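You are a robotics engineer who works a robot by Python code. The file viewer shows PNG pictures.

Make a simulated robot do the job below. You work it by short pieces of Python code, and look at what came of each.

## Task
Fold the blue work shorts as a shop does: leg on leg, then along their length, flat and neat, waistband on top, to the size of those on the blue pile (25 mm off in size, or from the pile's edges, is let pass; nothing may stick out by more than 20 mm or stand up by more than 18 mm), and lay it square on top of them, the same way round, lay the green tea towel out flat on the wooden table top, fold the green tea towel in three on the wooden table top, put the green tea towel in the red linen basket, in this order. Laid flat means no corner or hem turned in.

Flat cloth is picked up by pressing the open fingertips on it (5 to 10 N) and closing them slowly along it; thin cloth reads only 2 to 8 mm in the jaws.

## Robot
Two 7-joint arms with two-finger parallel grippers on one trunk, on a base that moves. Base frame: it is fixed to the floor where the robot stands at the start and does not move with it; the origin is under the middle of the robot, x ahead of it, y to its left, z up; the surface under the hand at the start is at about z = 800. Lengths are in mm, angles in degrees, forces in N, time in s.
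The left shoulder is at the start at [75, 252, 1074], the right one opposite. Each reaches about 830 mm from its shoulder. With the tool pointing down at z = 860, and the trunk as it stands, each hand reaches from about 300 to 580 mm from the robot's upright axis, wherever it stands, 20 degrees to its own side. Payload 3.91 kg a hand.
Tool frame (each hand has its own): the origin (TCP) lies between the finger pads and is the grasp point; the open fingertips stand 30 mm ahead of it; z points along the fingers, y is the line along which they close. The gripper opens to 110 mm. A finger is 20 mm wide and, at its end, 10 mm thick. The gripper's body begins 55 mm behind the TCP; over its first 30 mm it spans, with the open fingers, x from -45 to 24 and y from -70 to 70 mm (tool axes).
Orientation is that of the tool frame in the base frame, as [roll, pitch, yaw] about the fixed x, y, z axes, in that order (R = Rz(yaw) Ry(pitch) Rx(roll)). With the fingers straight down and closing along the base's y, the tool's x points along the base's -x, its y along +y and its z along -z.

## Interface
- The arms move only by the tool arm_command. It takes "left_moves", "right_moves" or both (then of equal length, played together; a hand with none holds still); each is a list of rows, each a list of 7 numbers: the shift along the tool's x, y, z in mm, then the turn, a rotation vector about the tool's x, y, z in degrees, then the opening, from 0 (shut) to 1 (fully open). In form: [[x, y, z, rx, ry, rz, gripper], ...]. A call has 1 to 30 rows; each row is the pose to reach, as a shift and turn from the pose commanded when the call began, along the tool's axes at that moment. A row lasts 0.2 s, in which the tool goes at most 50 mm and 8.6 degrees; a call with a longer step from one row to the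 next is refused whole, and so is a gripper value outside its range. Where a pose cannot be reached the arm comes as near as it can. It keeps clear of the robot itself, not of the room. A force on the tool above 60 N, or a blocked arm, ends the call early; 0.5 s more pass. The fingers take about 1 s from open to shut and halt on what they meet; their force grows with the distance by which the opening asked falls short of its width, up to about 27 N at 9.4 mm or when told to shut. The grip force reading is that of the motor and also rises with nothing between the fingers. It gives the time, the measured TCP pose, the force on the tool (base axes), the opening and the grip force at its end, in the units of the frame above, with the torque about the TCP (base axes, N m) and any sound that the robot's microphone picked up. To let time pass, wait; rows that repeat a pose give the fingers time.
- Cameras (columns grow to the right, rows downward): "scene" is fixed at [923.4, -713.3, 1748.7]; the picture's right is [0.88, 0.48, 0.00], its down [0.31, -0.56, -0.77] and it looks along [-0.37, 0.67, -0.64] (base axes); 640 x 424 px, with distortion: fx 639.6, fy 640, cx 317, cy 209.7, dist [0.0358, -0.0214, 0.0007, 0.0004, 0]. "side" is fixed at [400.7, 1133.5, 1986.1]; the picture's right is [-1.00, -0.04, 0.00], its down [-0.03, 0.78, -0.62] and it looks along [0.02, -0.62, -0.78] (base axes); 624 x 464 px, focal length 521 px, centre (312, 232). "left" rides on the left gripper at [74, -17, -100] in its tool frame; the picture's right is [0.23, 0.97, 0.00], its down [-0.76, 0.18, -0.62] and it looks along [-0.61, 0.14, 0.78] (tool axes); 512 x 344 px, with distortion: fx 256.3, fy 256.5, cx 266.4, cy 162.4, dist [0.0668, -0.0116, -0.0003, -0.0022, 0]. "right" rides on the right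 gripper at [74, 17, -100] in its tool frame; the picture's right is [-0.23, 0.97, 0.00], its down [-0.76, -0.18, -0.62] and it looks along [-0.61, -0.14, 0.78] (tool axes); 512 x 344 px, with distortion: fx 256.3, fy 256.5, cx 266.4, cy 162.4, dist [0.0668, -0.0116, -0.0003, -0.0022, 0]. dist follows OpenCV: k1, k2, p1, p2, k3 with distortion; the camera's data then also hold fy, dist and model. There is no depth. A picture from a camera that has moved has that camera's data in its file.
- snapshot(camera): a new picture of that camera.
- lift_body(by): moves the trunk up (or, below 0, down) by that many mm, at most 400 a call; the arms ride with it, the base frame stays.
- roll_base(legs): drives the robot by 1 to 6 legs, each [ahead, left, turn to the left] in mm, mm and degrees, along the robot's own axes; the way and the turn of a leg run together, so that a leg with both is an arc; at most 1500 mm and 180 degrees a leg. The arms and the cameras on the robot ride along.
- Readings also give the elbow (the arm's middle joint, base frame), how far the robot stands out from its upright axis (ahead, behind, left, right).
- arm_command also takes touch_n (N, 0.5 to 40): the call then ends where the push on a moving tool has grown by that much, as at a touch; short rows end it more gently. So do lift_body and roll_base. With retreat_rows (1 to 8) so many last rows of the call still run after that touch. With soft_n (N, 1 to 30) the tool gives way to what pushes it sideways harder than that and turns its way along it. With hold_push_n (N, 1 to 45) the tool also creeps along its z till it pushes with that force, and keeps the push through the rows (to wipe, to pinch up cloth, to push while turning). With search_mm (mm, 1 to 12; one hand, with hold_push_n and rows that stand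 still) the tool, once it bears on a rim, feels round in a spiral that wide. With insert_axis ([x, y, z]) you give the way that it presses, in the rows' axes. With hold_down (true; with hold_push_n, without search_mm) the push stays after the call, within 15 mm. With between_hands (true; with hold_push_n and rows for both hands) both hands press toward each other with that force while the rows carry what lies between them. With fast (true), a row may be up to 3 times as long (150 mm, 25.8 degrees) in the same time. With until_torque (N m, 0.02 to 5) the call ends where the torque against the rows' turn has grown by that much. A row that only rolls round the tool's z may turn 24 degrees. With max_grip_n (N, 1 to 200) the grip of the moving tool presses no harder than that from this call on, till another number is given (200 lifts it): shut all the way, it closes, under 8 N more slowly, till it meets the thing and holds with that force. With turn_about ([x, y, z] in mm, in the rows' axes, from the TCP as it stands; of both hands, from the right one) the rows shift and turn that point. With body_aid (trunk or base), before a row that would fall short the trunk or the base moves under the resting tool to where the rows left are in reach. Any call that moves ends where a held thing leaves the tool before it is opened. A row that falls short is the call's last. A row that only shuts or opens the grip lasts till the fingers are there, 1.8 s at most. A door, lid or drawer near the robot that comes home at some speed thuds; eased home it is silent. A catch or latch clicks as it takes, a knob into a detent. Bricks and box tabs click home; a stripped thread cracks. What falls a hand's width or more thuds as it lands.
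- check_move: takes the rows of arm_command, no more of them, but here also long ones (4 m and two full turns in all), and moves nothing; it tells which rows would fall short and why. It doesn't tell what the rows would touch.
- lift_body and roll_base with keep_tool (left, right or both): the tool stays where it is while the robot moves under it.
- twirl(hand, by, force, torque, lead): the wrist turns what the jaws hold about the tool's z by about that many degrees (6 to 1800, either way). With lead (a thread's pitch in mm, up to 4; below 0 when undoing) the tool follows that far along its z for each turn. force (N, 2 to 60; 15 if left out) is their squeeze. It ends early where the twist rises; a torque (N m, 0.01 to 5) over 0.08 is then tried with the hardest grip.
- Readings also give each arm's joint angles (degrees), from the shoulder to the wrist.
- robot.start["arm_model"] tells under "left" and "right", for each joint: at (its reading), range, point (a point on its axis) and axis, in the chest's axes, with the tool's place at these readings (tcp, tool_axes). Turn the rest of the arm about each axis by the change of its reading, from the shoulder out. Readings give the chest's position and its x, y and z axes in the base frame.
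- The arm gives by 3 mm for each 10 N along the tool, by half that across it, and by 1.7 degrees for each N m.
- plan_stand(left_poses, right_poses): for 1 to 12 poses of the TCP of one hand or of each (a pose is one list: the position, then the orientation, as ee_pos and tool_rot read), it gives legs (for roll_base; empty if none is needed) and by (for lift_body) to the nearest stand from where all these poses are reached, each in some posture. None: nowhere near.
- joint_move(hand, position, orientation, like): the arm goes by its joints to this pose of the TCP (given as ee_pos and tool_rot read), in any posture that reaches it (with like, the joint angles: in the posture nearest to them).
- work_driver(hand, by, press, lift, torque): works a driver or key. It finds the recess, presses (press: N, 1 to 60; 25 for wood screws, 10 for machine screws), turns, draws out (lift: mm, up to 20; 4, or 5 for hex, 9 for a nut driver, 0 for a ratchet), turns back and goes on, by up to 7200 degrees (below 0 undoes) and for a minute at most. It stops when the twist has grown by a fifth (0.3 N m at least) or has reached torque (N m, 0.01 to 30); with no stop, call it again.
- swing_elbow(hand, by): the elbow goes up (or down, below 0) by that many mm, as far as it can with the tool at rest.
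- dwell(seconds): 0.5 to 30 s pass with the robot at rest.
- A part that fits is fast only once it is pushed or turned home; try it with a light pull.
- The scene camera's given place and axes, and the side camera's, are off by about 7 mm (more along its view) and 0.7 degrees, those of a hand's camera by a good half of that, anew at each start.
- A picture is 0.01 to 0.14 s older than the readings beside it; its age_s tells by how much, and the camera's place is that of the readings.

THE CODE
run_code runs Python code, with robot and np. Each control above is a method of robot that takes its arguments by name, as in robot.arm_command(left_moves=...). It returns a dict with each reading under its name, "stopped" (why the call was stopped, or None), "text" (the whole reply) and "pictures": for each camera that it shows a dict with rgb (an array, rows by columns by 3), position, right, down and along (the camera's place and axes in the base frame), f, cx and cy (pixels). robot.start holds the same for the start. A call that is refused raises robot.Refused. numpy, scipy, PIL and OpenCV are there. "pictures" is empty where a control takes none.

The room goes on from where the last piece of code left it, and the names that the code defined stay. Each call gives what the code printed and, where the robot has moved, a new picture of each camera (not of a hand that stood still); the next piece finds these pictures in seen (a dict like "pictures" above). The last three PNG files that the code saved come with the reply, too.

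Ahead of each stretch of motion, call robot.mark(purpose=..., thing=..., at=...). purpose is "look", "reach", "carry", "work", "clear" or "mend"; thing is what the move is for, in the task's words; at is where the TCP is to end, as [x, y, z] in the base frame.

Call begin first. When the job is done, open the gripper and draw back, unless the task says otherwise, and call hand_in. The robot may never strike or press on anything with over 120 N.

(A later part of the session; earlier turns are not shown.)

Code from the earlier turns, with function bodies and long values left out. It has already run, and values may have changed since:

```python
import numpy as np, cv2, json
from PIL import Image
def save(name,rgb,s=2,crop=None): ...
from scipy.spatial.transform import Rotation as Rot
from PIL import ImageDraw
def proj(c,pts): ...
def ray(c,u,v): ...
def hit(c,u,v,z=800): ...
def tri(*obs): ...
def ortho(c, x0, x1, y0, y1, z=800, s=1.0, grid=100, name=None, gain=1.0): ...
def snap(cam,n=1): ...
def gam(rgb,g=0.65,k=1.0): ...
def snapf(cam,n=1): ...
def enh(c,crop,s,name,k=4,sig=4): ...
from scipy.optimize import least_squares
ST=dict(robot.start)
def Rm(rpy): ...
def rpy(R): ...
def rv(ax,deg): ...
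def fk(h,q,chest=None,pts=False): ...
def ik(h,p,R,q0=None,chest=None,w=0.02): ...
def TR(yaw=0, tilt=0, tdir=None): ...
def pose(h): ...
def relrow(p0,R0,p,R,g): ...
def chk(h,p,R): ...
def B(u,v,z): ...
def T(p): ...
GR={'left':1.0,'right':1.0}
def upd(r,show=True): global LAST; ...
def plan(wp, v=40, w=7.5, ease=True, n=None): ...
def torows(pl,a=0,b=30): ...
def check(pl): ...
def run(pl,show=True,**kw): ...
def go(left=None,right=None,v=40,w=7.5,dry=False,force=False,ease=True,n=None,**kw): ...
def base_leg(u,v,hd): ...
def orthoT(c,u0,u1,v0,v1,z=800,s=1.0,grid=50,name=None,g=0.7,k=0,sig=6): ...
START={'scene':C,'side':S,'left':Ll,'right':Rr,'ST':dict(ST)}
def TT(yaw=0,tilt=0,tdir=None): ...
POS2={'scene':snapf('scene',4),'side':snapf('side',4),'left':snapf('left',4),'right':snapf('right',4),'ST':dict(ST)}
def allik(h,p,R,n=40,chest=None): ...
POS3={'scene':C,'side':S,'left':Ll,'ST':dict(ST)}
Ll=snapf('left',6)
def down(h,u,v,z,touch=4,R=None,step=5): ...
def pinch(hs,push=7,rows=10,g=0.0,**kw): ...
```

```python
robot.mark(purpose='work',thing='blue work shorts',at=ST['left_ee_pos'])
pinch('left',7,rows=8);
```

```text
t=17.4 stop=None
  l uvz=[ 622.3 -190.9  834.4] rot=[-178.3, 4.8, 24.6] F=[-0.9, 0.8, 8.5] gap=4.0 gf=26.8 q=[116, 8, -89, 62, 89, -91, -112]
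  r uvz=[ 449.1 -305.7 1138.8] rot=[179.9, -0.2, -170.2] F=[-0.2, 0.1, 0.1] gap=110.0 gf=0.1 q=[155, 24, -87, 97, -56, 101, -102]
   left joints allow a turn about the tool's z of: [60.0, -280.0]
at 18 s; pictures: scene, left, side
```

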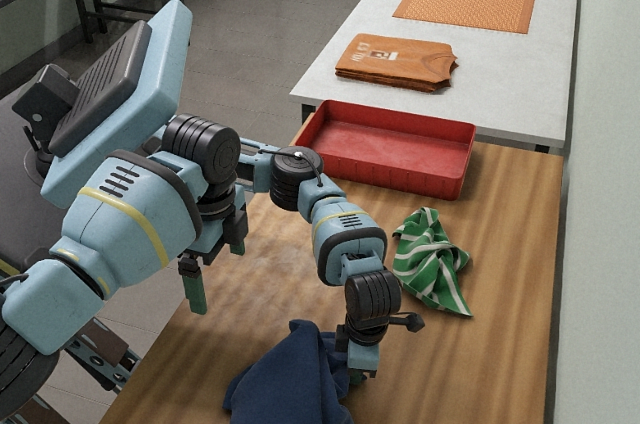

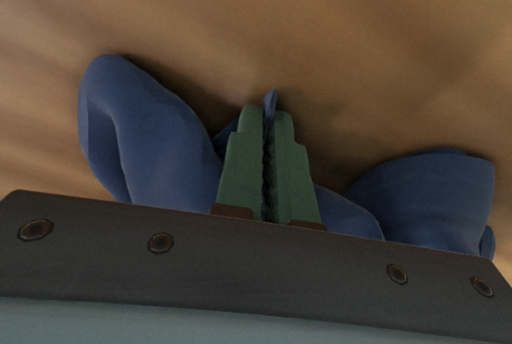

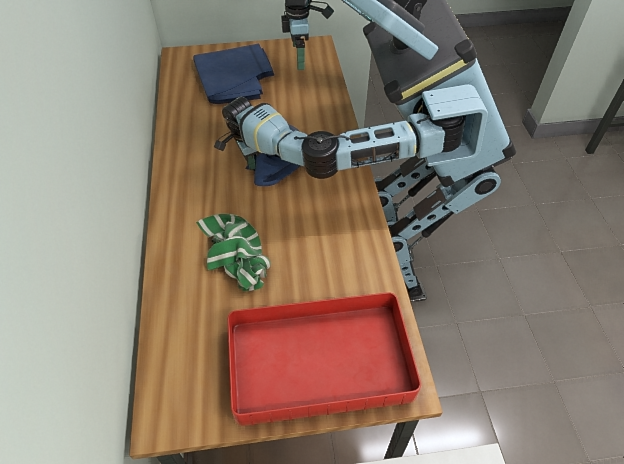

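```python
Lw=[(B(625,-190,930),TT(-150,5,180),None),(B(590,-170,1150),TT(-100,30,0),None),(B(540,-150,1520),TT(-90,80,0),None)]
Rw=[(B(450,-420,1140),TT(25,10,90),None),(B(470,-480,1130),TT(60,35,90),None),(B(500,-450,1100),TT(90,70,90),0.7)]
pl=go(left=Lw,right=Rw,dry=True)
for h in pl:
    q=np.array(ST[h+'_joint angles'])
    for p,R,g in pl[h][::3]+[pl[h][-1]]:
        q,e,a=ik(h,p,R,q);print(h,T(p).round(0),q.round(0),round(e,1),round(a,1))
```

```text
rows 23 CHECK: right hand would fall short: row 14, 15, 16, 17, 18, 19, 20, 21, 22, 23 (row 14: joint 6, 7 at its end (1 is at the shoulder); short by 4.0 mm and 5.0 degrees; another posture of the arm reaches the last pose; with body_aid the robot looks for a place from which the rows are in reach)
left [ 623. -191.  843.] [ 116.    8.  -89.   62.   89.  -91. -110.] 0.0 0.0
left [ 625. -190.  916.] [123.   8. -86.  62.  93. -97. -99.] 0.0 0.0
left [ 620. -186.  994.] [129.  14. -82.  74.  91. -96. -75.] 0.0 0.0
left [ 604. -177. 1072.] [136.  19. -79.  85.  87. -96. -50.] 0.0 0.0
left [ 588. -169. 1164.] [ 145.   20.  -77.   90.   82. -100.  -31.] 0.0 0.0
left [ 571. -162. 1281.] [155.  21. -74.  90.  75. -99. -30.] 0.0 0.0
left [ 556. -156. 1399.] [165.  19. -72.  82.  68. -96. -34.] 0.0 0.0
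left [ 542. -151. 1508.] [167.  12. -61.  69.  52. -96. -43.] 0.0 0.0
left [ 540. -150. 1520.] [167.  10. -59.  67.  50. -95. -45.] 0.0 0.0
right [ 449. -318. 1139.] [ 155.   26.  -86.   99.  -57.  101. -105.] 0.0 0.0
right [ 449. -411. 1140.] [ 150.   44.  -80.  106.  -57.  103. -131.] 0.0 0.0
right [ 456. -448. 1139.] [ 146.   53.  -76.  107.  -57.  100. -151.] 0.0 0.0
right [ 463. -472. 1135.] [ 140.   59.  -71.  107.  -55.   96. -169.] 0.0 0.0
right [ 471. -480. 1129.] [ 104.   45.  -23.  107.  -67.  112. -169.] 7.5 3.0
right [ 481. -478. 1121.] [  92.   36.   -5.  112.  -72.  112. -169.] 24.0 9.5
right [ 491. -469. 1111.] [  86.   27.    5.  115.  -75.  112. -169.] 40.4 15.9
right [ 499. -452. 1101.] [  83.   18.   11.  118.  -78.  112. -169.] 55.4 21.8
right [ 500. -450. 1100.] [  83.   17.   11.  118.  -78.  112. -169.] 57.1 22.5
at 18 s; pictures: scene, side
```

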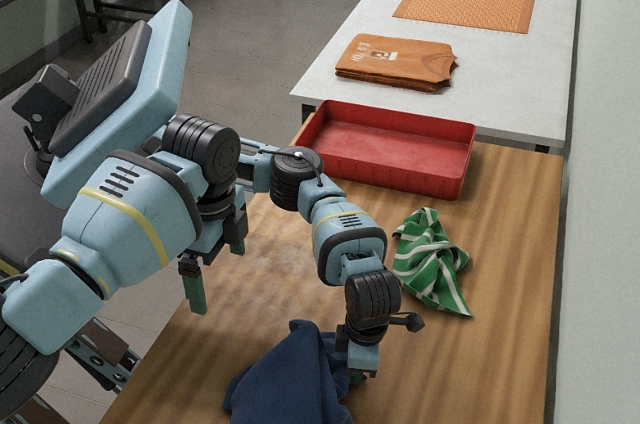

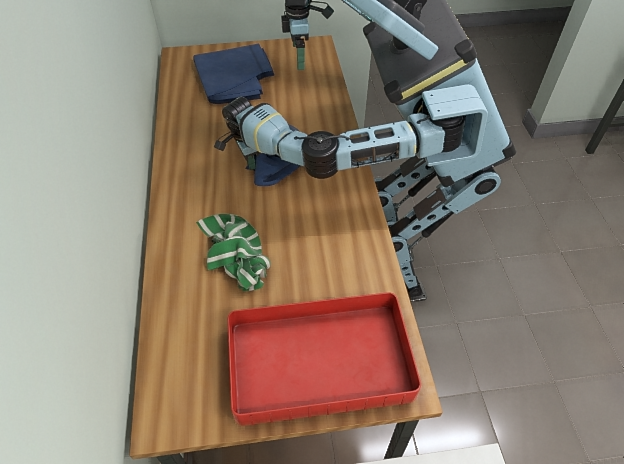

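```python
pR,RR_=B(500,-480,1120),TT(80,55,80)
sol=allik('right',pR,RR_,30)
for q,m,el in sol[:8]: print(q.round(0),round(m),T(el).round(0))
q,e,a=ik('right',pR,RR_,np.array([125,50,-85,95,90,-70,-30.]));print(q.round(0),e,a)
if e<1 and q[5]<0:
    robot.mark(purpose='reach',thing='blue work shorts',at=pR.tolist())
    upd(robot.joint_move(hand='right',position=pR.tolist(),orientation=rpy(RR_).tolist(),like=q.tolist()))
    robot.mark(purpose='work',thing='blue work shorts',at=Lw[-1][0].tolist())
    go(left=Lw,v=35)
```

```text
[-24. 110.  75. 107. -35.  63. 133.] 37 [ 220. -790. 1147.]
[108.  65. -44. 107. 126. -78. -32.] 37 [ 262. -778. 1057.]
[115.  67. -53. 107. 129. -75. -35.] 35 [ 253. -784. 1074.]
[ -0. 115.  45. 107. -22.  58. 121.] 32 [ 202. -779. 1199.]
[118.  68. -58. 107. -49.  73. 144.] 28 [ 249. -786. 1081.]
[  7. 119.  34. 107. -15.  56. 115.] 28 [ 196. -768. 1226.]
[ 91.  46. -13. 107. 111. -97. -22.] 18 [ 316. -723.  979.]
[-20. 110.  70. 107. 147. -63. -49.] 17 [ 217. -789. 1155.]
[126.  69. -67. 107. 134. -71. -38.] 0.0034935747029999228 0.0016505387769632433
t=23.8 stop=None
  l uvz=[ 622.4 -191.   834.6] rot=[-178.3, 4.8, 24.6] F=[-1.1, 0.3, 8.9] gap=4.0 gf=26.9 q=[116, 8, -89, 62, 89, -91, -112]
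  r uvz=[ 499.4 -480.2 1119.9] rot=[-179.9, 55.1, -90.4] F=[-0.4, -0.5, 0.3] gap=110.0 gf=0.0 q=[128, 70, -71, 107, 135, -70, -39]
t=29.1 stop=None
  l uvz=[ 538.8 -146.5 1516.2] rot=[100.2, 0.1, 99.7] F=[-1.1, 1.1, -5.5] gap=3.1 gf=26.8 q=[166, 11, -58, 69, 50, -96, -44]
  r uvz=[ 501.2 -479.9 1119.5] rot=[180.0, 55.1, -90.5] F=[-0.9, -0.4, 0.3] gap=110.0 gf=0.1 q=[128, 70, -71, 107, 135, -70, -39]
   left joints allow a turn about the tool's z of: [130.0, -240.0]
at 29 s; pictures: scene, right, left, side
```

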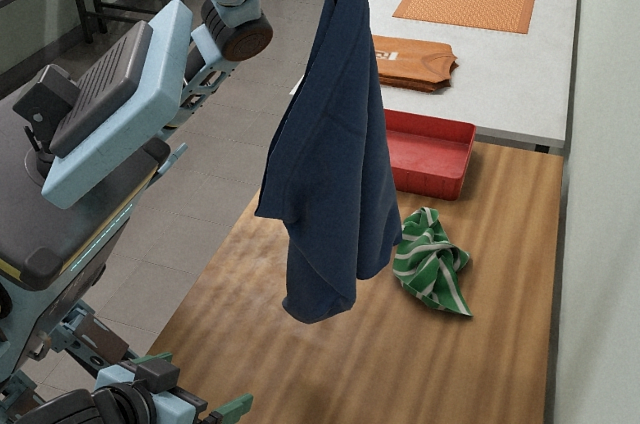

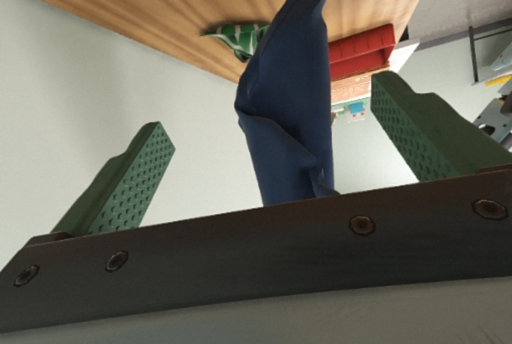

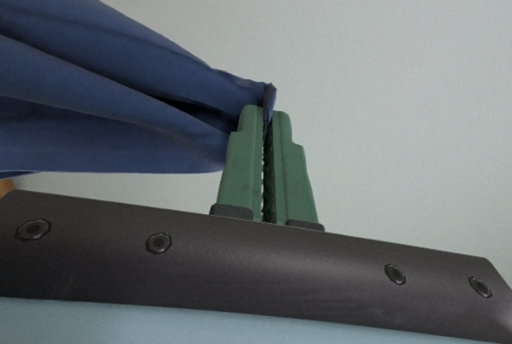

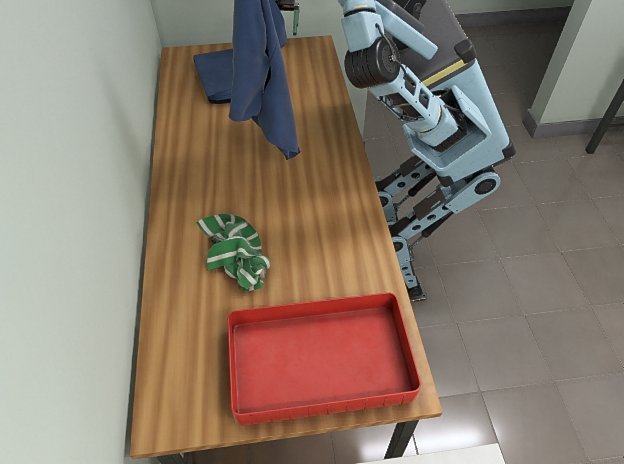

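```python
C=snapf('scene',8);S=snapf('side',8);Rr=snapf('right',8)
POS5={'scene':C,'side':S,'right':Rr,'ST':dict(ST)}
enh(C,(220,0,430,335),3,'a.png',k=2,sig=5)
enh(Rr,(210,0,380,220),4.5,'b.png',k=2,sig=5)
enh(S,(210,0,330,170),6,'c.png',k=2,sig=5)
```

```text
at 36 s; pictures: a.png, b.png, c.png
```

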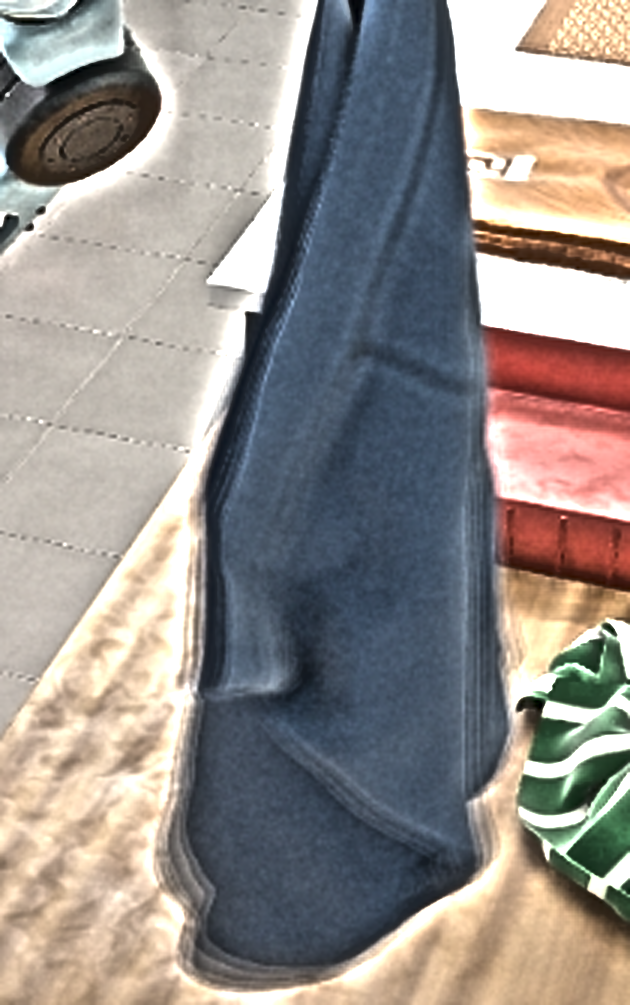

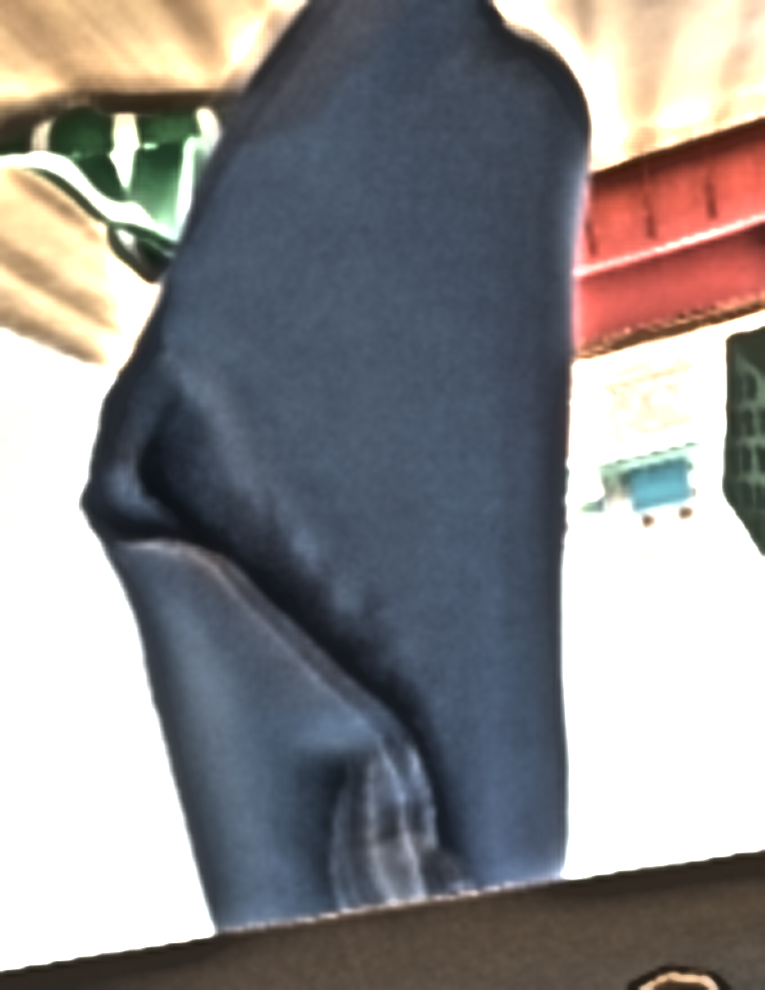

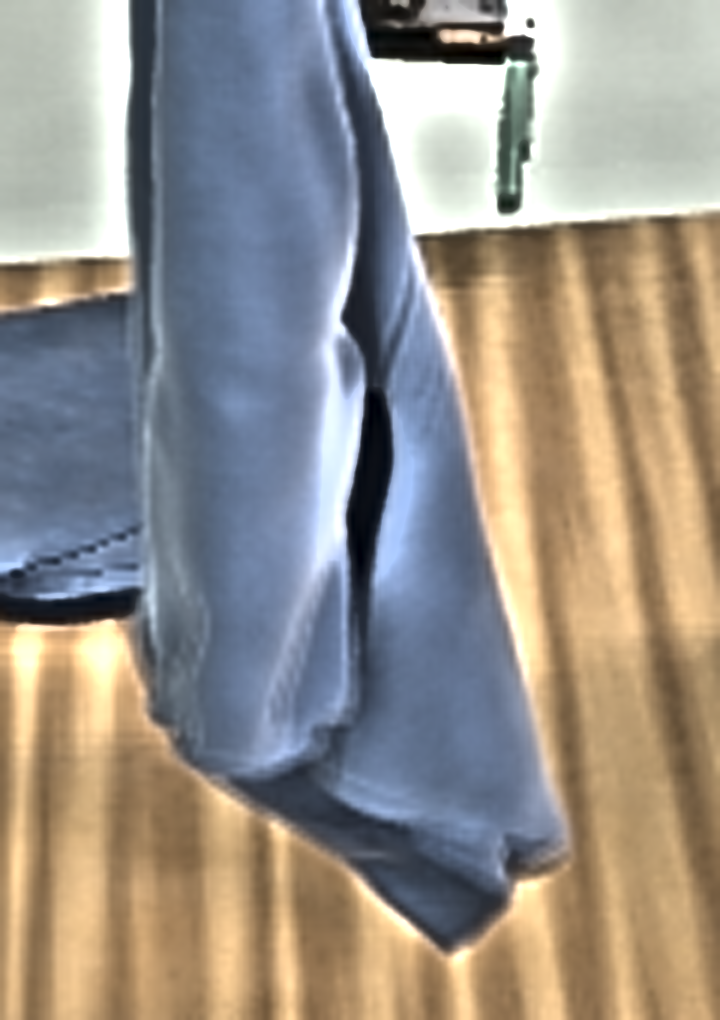

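```python
upd(robot.dwell(seconds=3))
C=snapf('scene',2);Rr=snapf('right',2);S=snapf('side',2)
POS5={'scene':C,'side':S,'right':Rr,'ST':dict(ST)}
enh(C,(220,0,430,335),3,'a.png',k=1.5,sig=5)
enh(Rr,(210,0,380,220),4.5,'b.png',k=1.5,sig=5)
```

```text
t=41.5 stop=None
  l uvz=[ 538.9 -146.5 1514.9] rot=[99.8, 0.4, 99.8] F=[-0.3, 0.6, -5.8] gap=3.1 gf=27.5 q=[166, 11, -58, 70, 49, -96, -44]
  r uvz=[ 501.3 -479.9 1119.5] rot=[-179.9, 55.1, -90.5] F=[-1.0, -0.6, 0.2] gap=110.0 gf=0.3 q=[128, 70, -71, 107, 135, -70, -39]
at 42 s; pictures: scene, side, a.png, b.png
```

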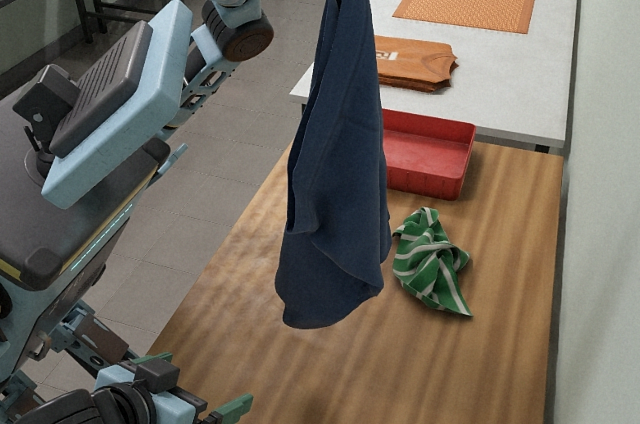

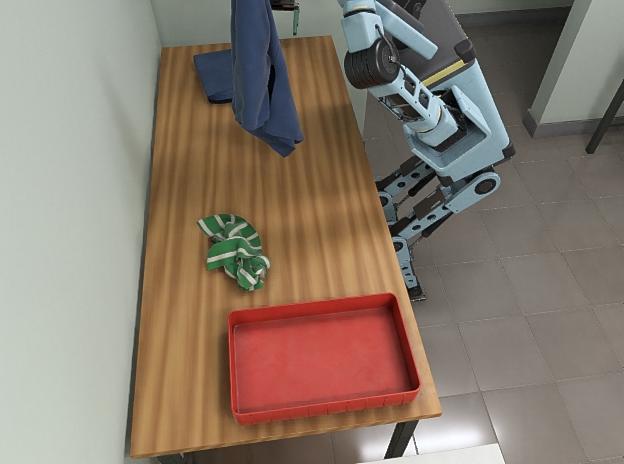

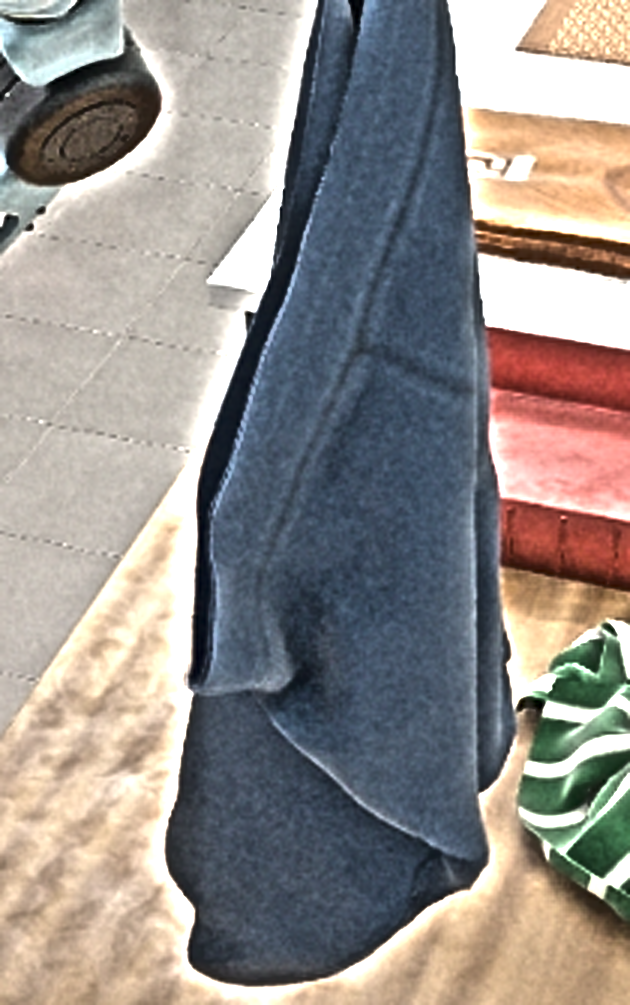

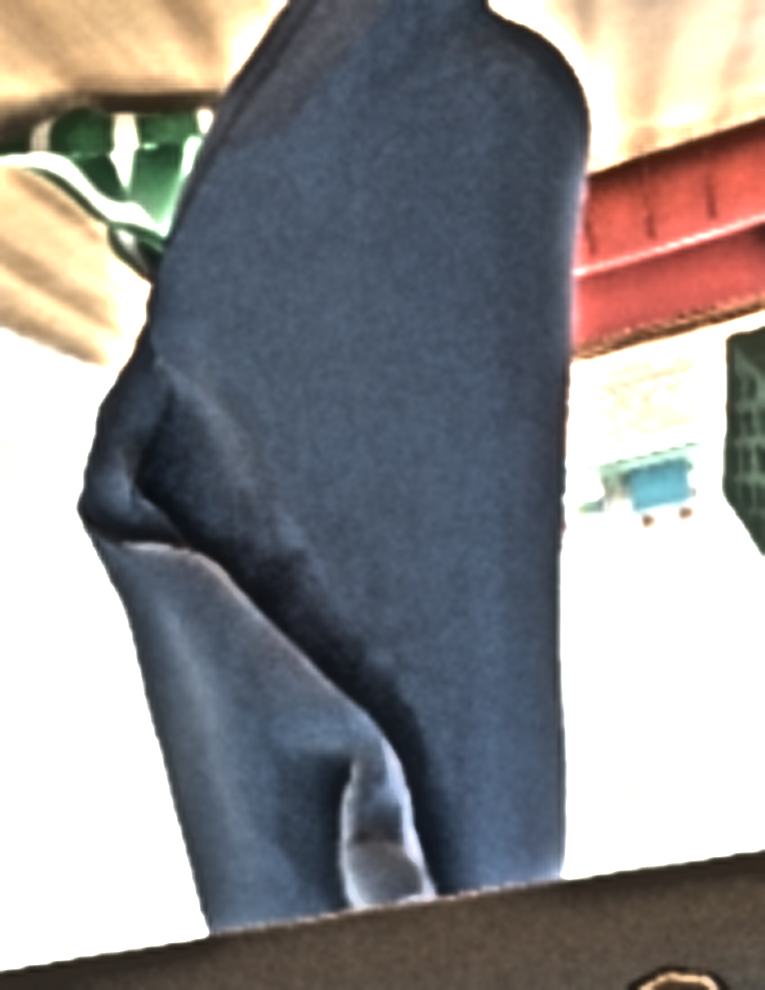

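```python
def tip(h,d=30):
    p,R=pose(h);return p+R[:,2]*d
print('left tip',T(tip('left')))
for z in (1060,1080,1100,1120,1140,1160):
    p=hit(C,283.3,229.3,z);print(z,T(p).round(0),round(np.linalg.norm(p-tip('left'))),(proj(Rr,p)[0]-[210,0])*4.5)
p,e=tri((C,220+485/3,862/3),(Rr,210+110/4.5,542/4.5));print(T(p),e)
p,e=tri((C,220+262/3,700/3),(Rr,210+385/4.5,740/4.5));print(T(p),e)
p,e=tri((C,220+295/3,675/3),(Rr,210+342/4.5,850/4.5));print(T(p),e)
enh(C,(265,130,345,250),8,'a.png',k=1.5,sig=5)
```

```text
left tip [ 568.48378187 -146.48100448 1509.79383946]
1060 [ 482. -142. 1060.] 458 [543.33167482 460.430266  ]
1080 [ 491. -162. 1080.] 437 [523.69268787 514.75996246]
1100 [ 499. -183. 1100.] 417 [502.65884449 573.08368735]
1120 [ 508. -204. 1120.] 399 [480.05586044 635.92387615]
1140 [ 517. -225. 1140.] 381 [455.67327118 703.91358891]
1160 [ 526. -246. 1160.] 366 [429.25351465 777.82932057]
[ 652.19912641 -193.81778398 1051.85434365] [13.6, 13.6]
[ 548.3625412  -222.96494134 1145.12114073] [6.2, 6.2]
[ 567.8900326  -234.72540851 1177.25620119] [7.5, 7.5]
at 42 s; pictures: a.png
```

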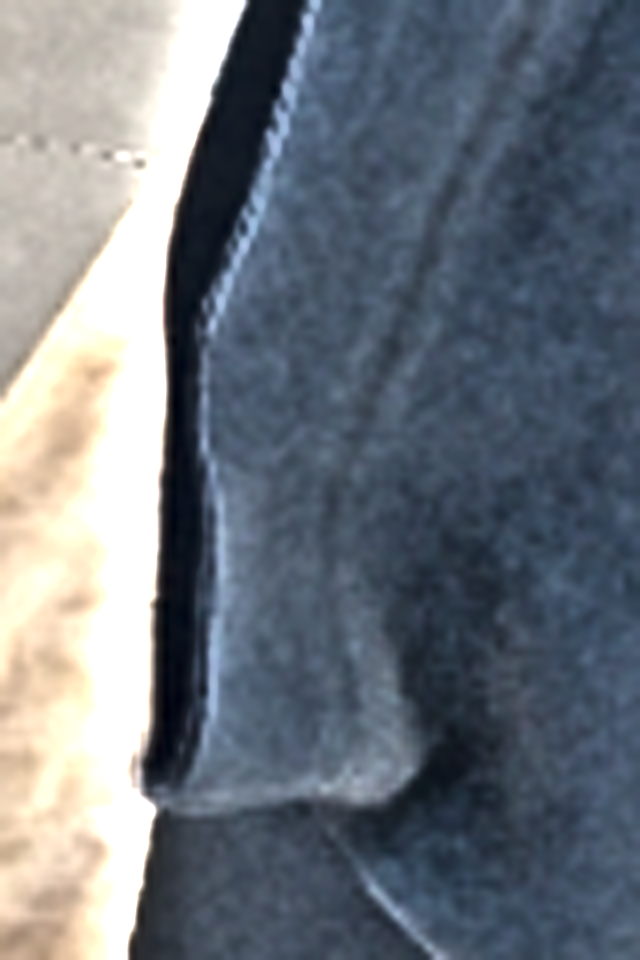

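```python
Rg=TT(62,72,62);pc=B(535,-265,1185)
pp=pc-Rg[:,2]*125
robot.mark(purpose='reach',thing='blue work shorts',at=pc.tolist())
go(right=[(pp,Rg,0.75)])
C=snapf('scene',2);Rr=snapf('right',4);S=snapf('side',2)
POS6={'scene':C,'side':S,'right':Rr,'ST':dict(ST)}
enh(C,(220,100,430,335),4,'a.png',k=1.5,sig=5)
enh(Rr,(130,0,410,220),4,'b.png',k=1.5,sig=5)
```

```text
t=44.8 stop=None
  l uvz=[ 538.9 -146.6 1514.9] rot=[99.8, 0.4, 99.8] F=[-0.8, 0.8, -5.5] gap=3.1 gf=26.9 q=[166, 11, -58, 69, 49, -96, -44]
  r uvz=[ 478.  -369.7 1223.5] rot=[179.8, 71.8, -108.2] F=[-0.7, -0.2, -0.2] gap=81.5 gf=0.0 q=[142, 63, -72, 122, 113, -43, 6]
   right joints allow a turn about the tool's z of: [170.0, -180.0]
at 45 s; pictures: scene, right, side, a.png, b.png
```

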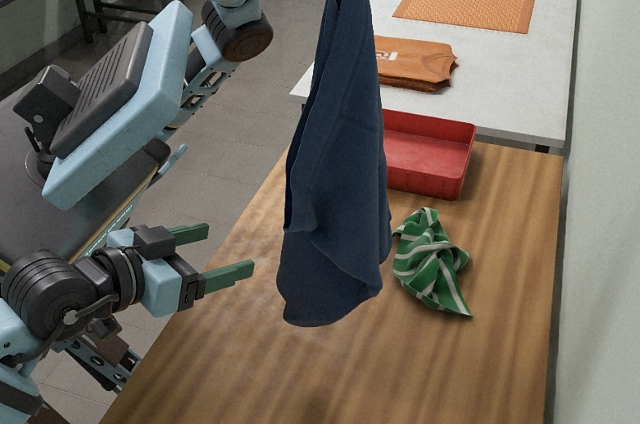

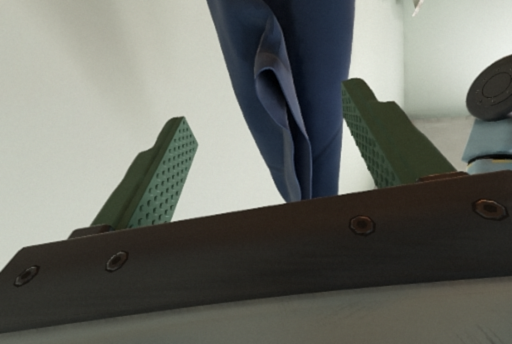

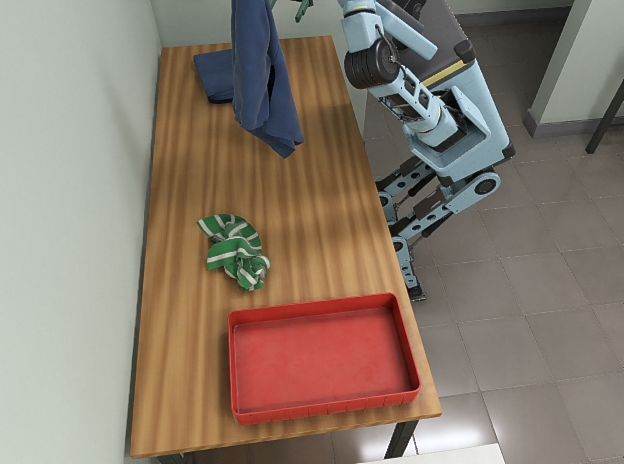

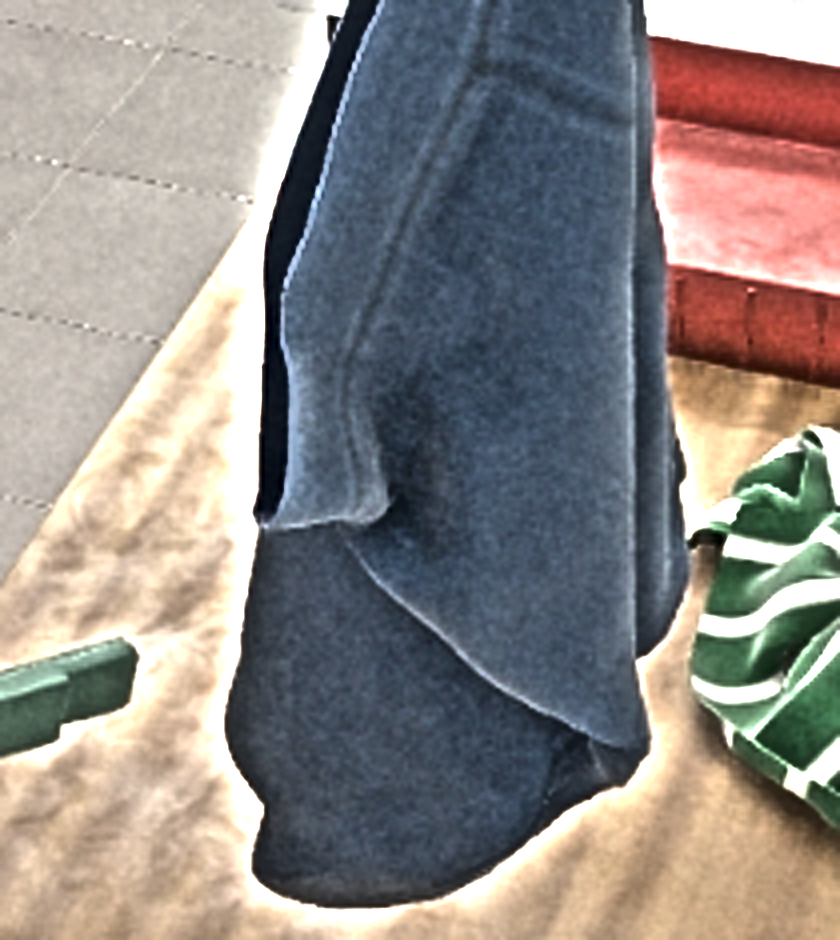

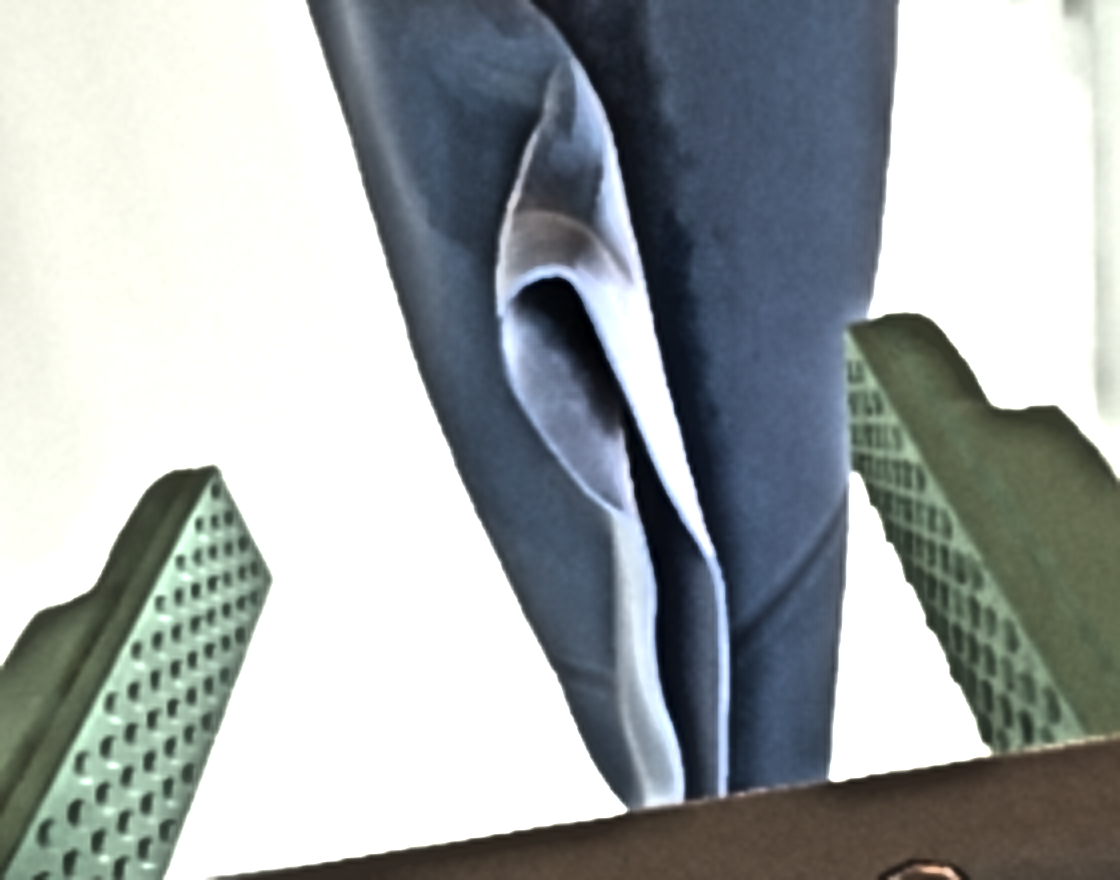

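```python
def tips(st,h):
    p=np.array(st[h+'_ee_pos']);R=Rm(st[h+'_tool_rot']);g=st[h+'_finger_gap']
    return [(p+R@np.array([0,s*(g/2+5),30.]),[p+R@np.array([a,s*(g/2+b),30.]) for a,b in((-10,0),(10,0),(10,10),(-10,10))]) for s in(1,-1)]
items=[]
for nm,Pk in (('S',START),('2',POS2),('3',POS3),('5',POS5),('6',POS6)):
    for cam in('scene','side'):
        for h in('left','right'):
            for i,(p,cs) in enumerate(tips(Pk['ST'],h)):
                u,v=proj(Pk[cam],p)[0];H,W=Pk[cam]['rgb'].shape[:2]
                if 10<u<W-10 and 10<v<H-10:
                    a=np.asarray(Pk[cam]['rgb']).astype(int)[int(v)-10:int(v)+10,int(u)-10:int(u)+10]
                    if ((a[...,1]-a[...,0]>12)&(a[...,1]-a[...,2]>3)).sum()>8: items.append((nm,cam,h,i,Pk,p,cs))
def montage(items,camfix=None,name='a.png'):
    z=7;r=14;n=6;M=Image.new('RGB',(n*2*r*z,int(np.ceil(len(items)/n))*2*r*z))
    for k,(nm,cam,h,i,Pk,p,cs) in enumerate(items):
        c=Pk[cam] if camfix is None else camfix(Pk[cam],cam)
        u,v=proj(c,p)[0];x0,y0=int(u)-r,int(v)-r
        I=Image.fromarray(gam(c['rgb'],.7,1.2)).crop((x0,y0,x0+2*r,y0+2*r)).resize((2*r*z,2*r*z),Image.BICUBIC);D=ImageDraw.Draw(I)
        q=(proj(c,cs)-[x0,y0]+.5)*z;D.line([tuple(a) for a in q]+[tuple(q[0])],fill=(255,0,0));D.text((2,2),'%d %s %s %s%d'%(k,nm,cam,h,i),fill=(255,255,0))
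        M.paste(I,((k%n)*2*r*z,(k//n)*2*r*z))
    M.save(name)
montage(items)
p,e=tri((C,285.5,230.5),(Rr,267.5,68));print(T(p),e)
```

```text
[ 535.79123684 -265.4951631  1182.69428724] [4.7, 4.7]
at 45 s; pictures: a.png
```

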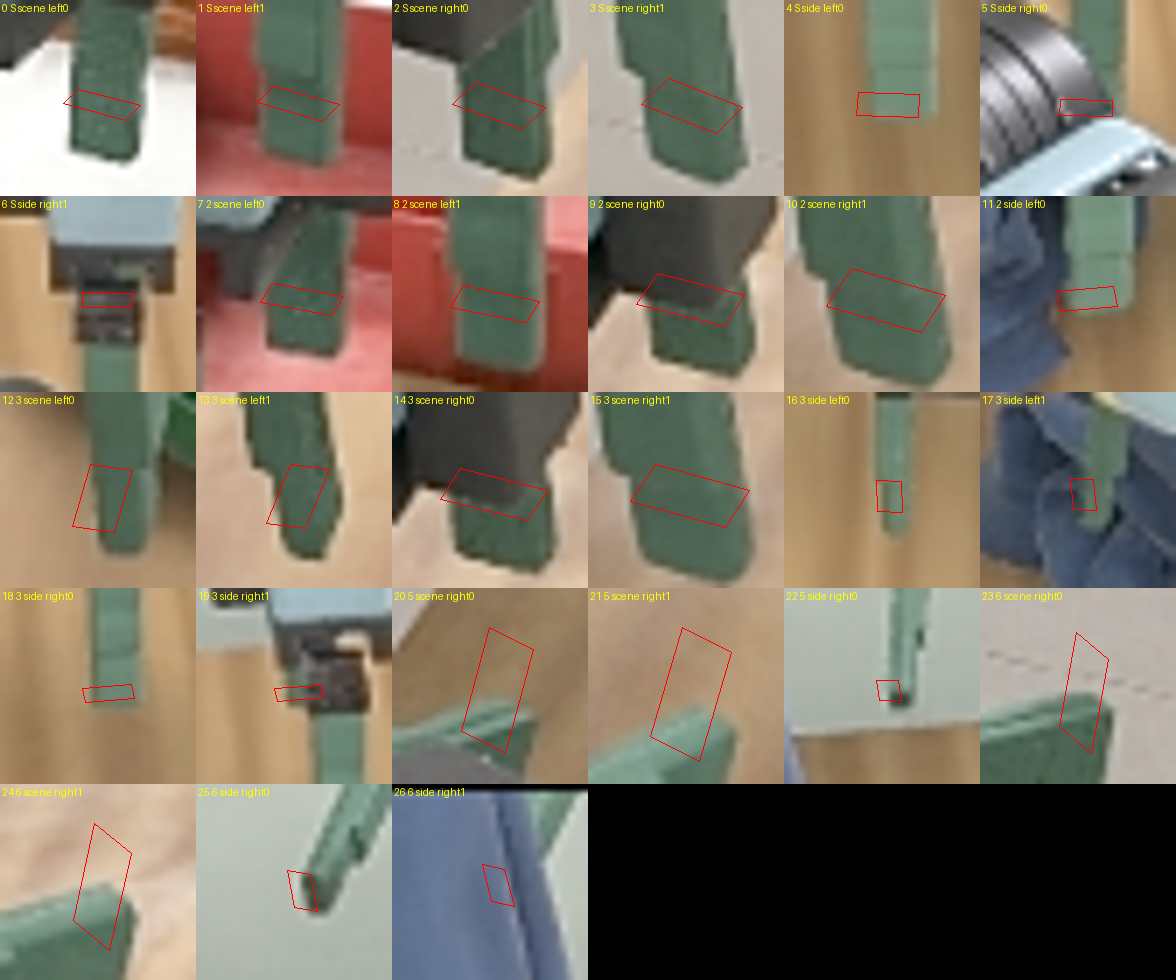

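```python
from scipy.ndimage import map_coordinates
off={0:(5,43),1:(4,46),2:(8,52),3:(7,53),7:(0,43),8:(5,50),9:(12,52),10:(10,56),12:(22,30),13:(12,33),20:(3,70),21:(3,78),23:(3,60),24:(3,60),4:(16,2),11:(14,3),16:(6,20),17:(10,18),18:(6,5),22:(12,8),25:(15,3)}
FOBS=[(items[k][1],items[k][5],proj(items[k][4][items[k][1]],items[k][5])[0]+np.array(o)/7) for k,o in off.items()]
def edgepts(c,a,b,n=10,rng_=3):
    im=np.asarray(c.get('rgbf',c['rgb'])).astype(float);wd=im[...,0]-im[...,2]
    a=np.array(a)/2-.25;b=np.array(b)/2-.25;d=(b-a)/np.linalg.norm(b-a);nn=np.array([-d[1],d[0]]);out=[]
    for t in np.linspace(.05,.95,n):
        s=np.arange(-rng_,rng_+.01,.1);pr=0
        for k in range(-3,4):
            q=a+(b-a)*t+k*d+np.outer(s,nn);pr=pr+map_coordinates(wd,[q[:,1],q[:,0]],order=3,mode='nearest')
        g=np.abs(np.gradient(pr));out.append(a+(b-a)*t+nn*s[g.argmax()])
    return np.array(out)
Cs,Ss=START['scene'],START['side']
EOBS=[('scene','front',edgepts(Cs,(200,847),(580,287))),('scene','left',edgepts(Cs,(960,284),(1120,311),6)),('scene','back',edgepts(Cs,(1126,320),(1087,840))),
      ('side','back',edgepts(Ss,(324,100),(261,905))),('side','left',edgepts(Ss,(265,911),(880,826))),('side','front',edgepts(POS5['side'],(884,820),(668,80))),('side','right',edgepts(Ss,(328,95),(605,75),6))]
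def cfix(c,x):
    c=dict(c);R=Rot.from_rotvec(np.radians(x[3:6])).as_matrix();c['position']=np.asarray(c['position'])+x[:3]
    for k in('right','down','along'):c[k]=R@np.asarray(c[k])
    return c
ZT=802.
raw={'scene':Cs,'side':Ss}
def res(x):
    cam={'scene':cfix(Cs,x[:6]),'side':cfix(Ss,x[6:12])};th,uf,ub,vl,vr=x[12:17];R=rv([0,0,1],th);r=[]
    for cn,p,uv in FOBS: r+=list((proj(cam[cn],p)[0]-uv)/(1.5 if cn=='scene' else 1.0))
    for cn,e,pts in EOBS:
        for u,v in pts:
            q=R.T@hit(cam[cn],u,v,ZT);r.append({'front':q[0]-uf,'back':q[0]-ub,'left':q[1]-vl,'right':q[1]-vr}[e]/4)
    r+=list((hit(cam['scene'],472.3,316.3,806)-hit(cam['side'],196.3,221.8,806))[:2]/2)
    r+=list(x[:3]/7)+list(x[3:6]/.5)+list(x[6:9]/7)+list(x[9:12]/.5)
    return np.array(r)
s=least_squares(res,np.r_[np.zeros(12),9.7,261,947,660,-900],loss='soft_l1');print(s.x.round(2));print(s.fun.round(1))
CAL={'scene':s.x[:6],'side':s.x[6:12]}
def fixc(c,cam): return cfix(c,CAL[cam]) if cam in CAL and not c.get('fixed') else c
def shot(cam,n=3):
    c=fixc(snapf(cam,n),cam);c['fixed']=True;return c
C=shot('scene',2);Rr=shot('right',2)
p,e=tri((C,285.5,230.5),(Rr,267.5,68));print(T(p),e)
```

```text
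[-6.1100e+00 -3.9000e-01 -6.2500e+00  8.5000e-01  2.7000e-01 -1.2000e-01
  5.0800e+00 -6.1200e+00 -1.5570e+01 -4.3000e-01 -7.0000e-02 -1.0000e-02
  9.8400e+00  2.4462e+02  9.3813e+02  6.6819e+02 -9.2785e+02]
[-0.   1.3  0.1  0.9 -0.2  0.2 -0.2  0.1  0.5  1.2  0.2  0.4 -0.6  0.3
 -0.5  0.2 -0.9  3.  -0.4  2.7 -0.1 -0.8  0.6 -1.1  0.5 -0.8  0.8 -0.7
 -0.   1.1  0.1  0.6  0.1 -1.4 -0.1 -1.1  0.9  0.1 -0.1 -0.2 -0.4  0.1
  0.2  0.1  0.  -0.  -0.  -0.2 -0.3 -0.3  2.  -0.7 -0.5 -0.5 -0.5 -0.6
 -0.2 -0.4 -0.  -0.1  0.  -0.   0.   0.   0.1  0.1  0.2  0.2  0.1  0.
  0.   0.1 -0.1 -0.  -0.2 -0.1 -0.2 -0.2  0.1  0.2  0.2  0.2  0.2  0.3
  0.3  0.3  0.4  0.4  0.1 -0.  -0.1 -0.1 -0.1 -0.1  0.1  0.2  0.1  0.1
 -0.2 -0.2 -0.1  0.   0.2  0.3  0.   1.9 -0.9 -0.1 -0.9  1.7  0.5 -0.2
  0.7 -0.9 -2.2 -0.9 -0.1 -0. ]
[ 534.27946622 -260.96878952 1186.06468597] [0.3, 0.3]
at 45 s; pictures: none, as the robot has not moved
```

```python
Rg=TT(62,76,62);pg=p+Rg[:,2]*2-Rg[:,0]*17
print(T(pg))
robot.mark(purpose='reach',thing='blue work shorts',at=pg.tolist())
go(right=[(pg-Rg[:,2]*50,Rg,0.58),(pg,Rg,0.55)],v=30)
Rr=shot('right',2);enh(Rr,(130,0,410,220),3,'a.png',k=1.0,sig=5)
```

```text
[ 537.12130138 -255.62407493 1202.07586953]
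t=46.6 stop=None
  l uvz=[ 538.8 -146.7 1514.9] rot=[99.8, 0.4, 99.8] F=[-0.7, 0.9, -5.5] gap=3.1 gf=27.0 q=[166, 11, -58, 69, 49, -96, -44]
  r uvz=[ 536.4 -255.4 1202.4] rot=[-179.6, 76.2, -108.1] F=[-1.1, -0.8, -0.2] gap=59.5 gf=0.0 q=[140, 44, -81, 115, 87, -31, 25]
   right joints allow a turn about the tool's z of: [150.0, -190.0]
at 47 s; pictures: scene, right, side, a.png
```

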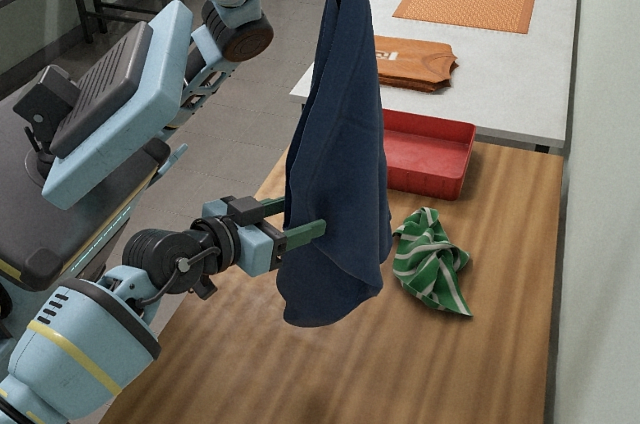

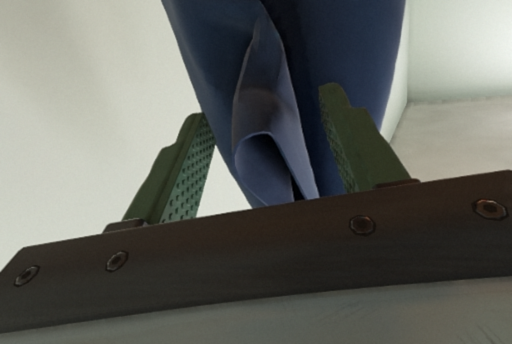

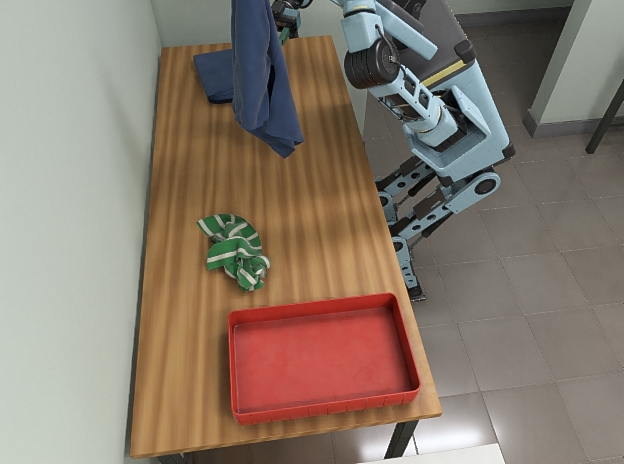

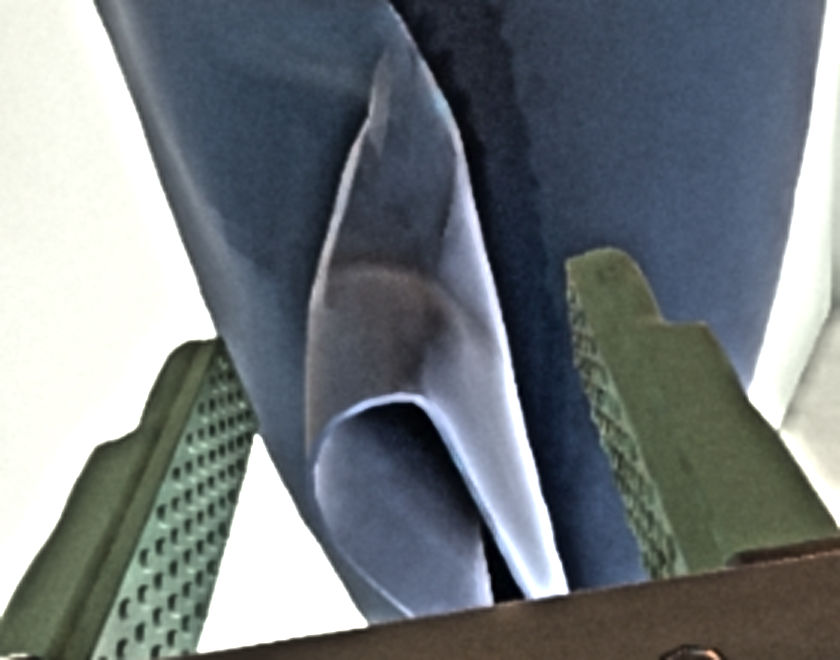

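```python
def grip(hs,g,rows=1,**kw):
    hs=[hs] if isinstance(hs,str) else hs
    a={h+'_moves':[[0,0,0,0,0,0,float(x)] for x in np.linspace(GR[h],g,rows+1)[1:]] for h in hs}
    r=robot.arm_command(**a,**kw)
    for h in hs: GR[h]=g
    return upd(r)
robot.mark(purpose='work',thing='blue work shorts',at=ST['right_ee_pos'])
grip('right',0.0)
print(T(tip('left',25)),T(tip('right',15)),np.linalg.norm(tip('left',25)-tip('right',15)))
```

```text
t=47.6 stop=None
  l uvz=[ 538.9 -146.5 1514.9] rot=[99.8, 0.4, 99.8] F=[-0.6, 0.9, -5.5] gap=3.1 gf=27.0 q=[166, 11, -58, 69, 49, -96, -44]
  r uvz=[ 536.8 -255.6 1202.4] rot=[-179.6, 76.2, -108.2] F=[-1.1, -0.4, 0.0] gap=3.4 gf=26.7 q=[140, 44, -81, 115, 87, -31, 26]
   right joints allow a turn about the tool's z of: [150.0, -190.0]
[ 563.55673951 -146.48366241 1510.64486622] [ 543.71721132 -242.77622159 1198.82208533] 326.9546000786551
at 48 s; pictures: scene, right, side
```

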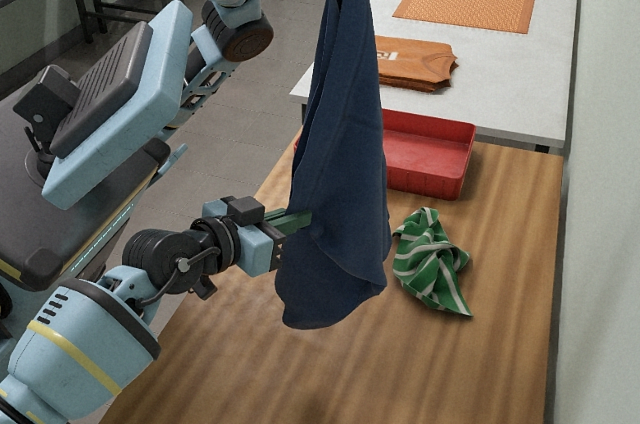

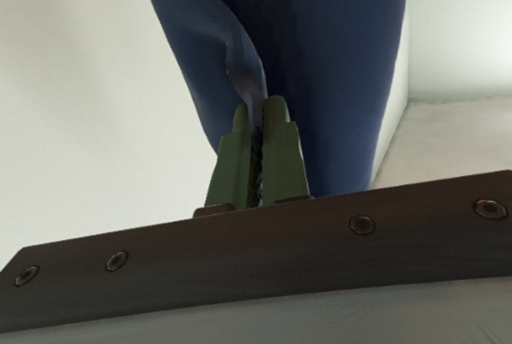

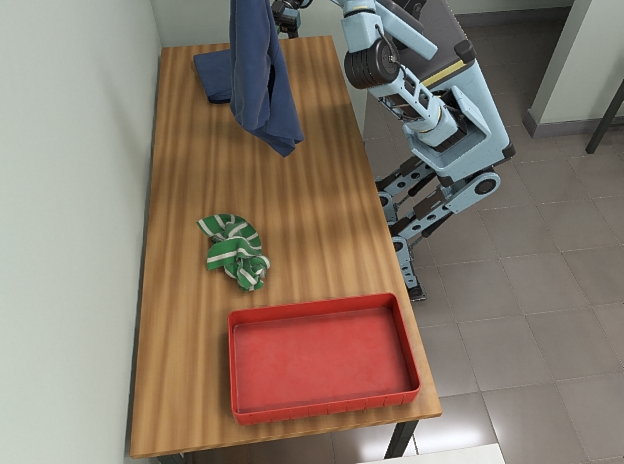

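```python
def fx(Pk,cam):
    c=fixc(Pk[cam],cam);c['fixed']=True;return c
S0=fx(START,'side');S3=fx(POS5,'side')
def hitv(c,px,py,v):
    o,d=ray(c,px,py);o=T(o);d=T(d);return o+d*(v-o[1])/d[1]
save('a.png',gam(S3['rgb'],.7,1.1),3.5,(300,0,624,240))
for px in [(371,50),(366,100),(365,140)]: print(hitv(S0,*px,-940).round(0))
orthoT(S0,430,880,-930,-470,z=835,s=2,grid=50,name='b.png',k=1.5)
orthoT(POS2['right'],430,880,-930,-470,z=835,s=2,grid=50,name='c.png',k=1.5)
```

```text
[  66. -940.  708.]
[  67. -940.  445.]
[  52. -940.  197.]
at 48 s; pictures: a.png, b.png, c.png
```

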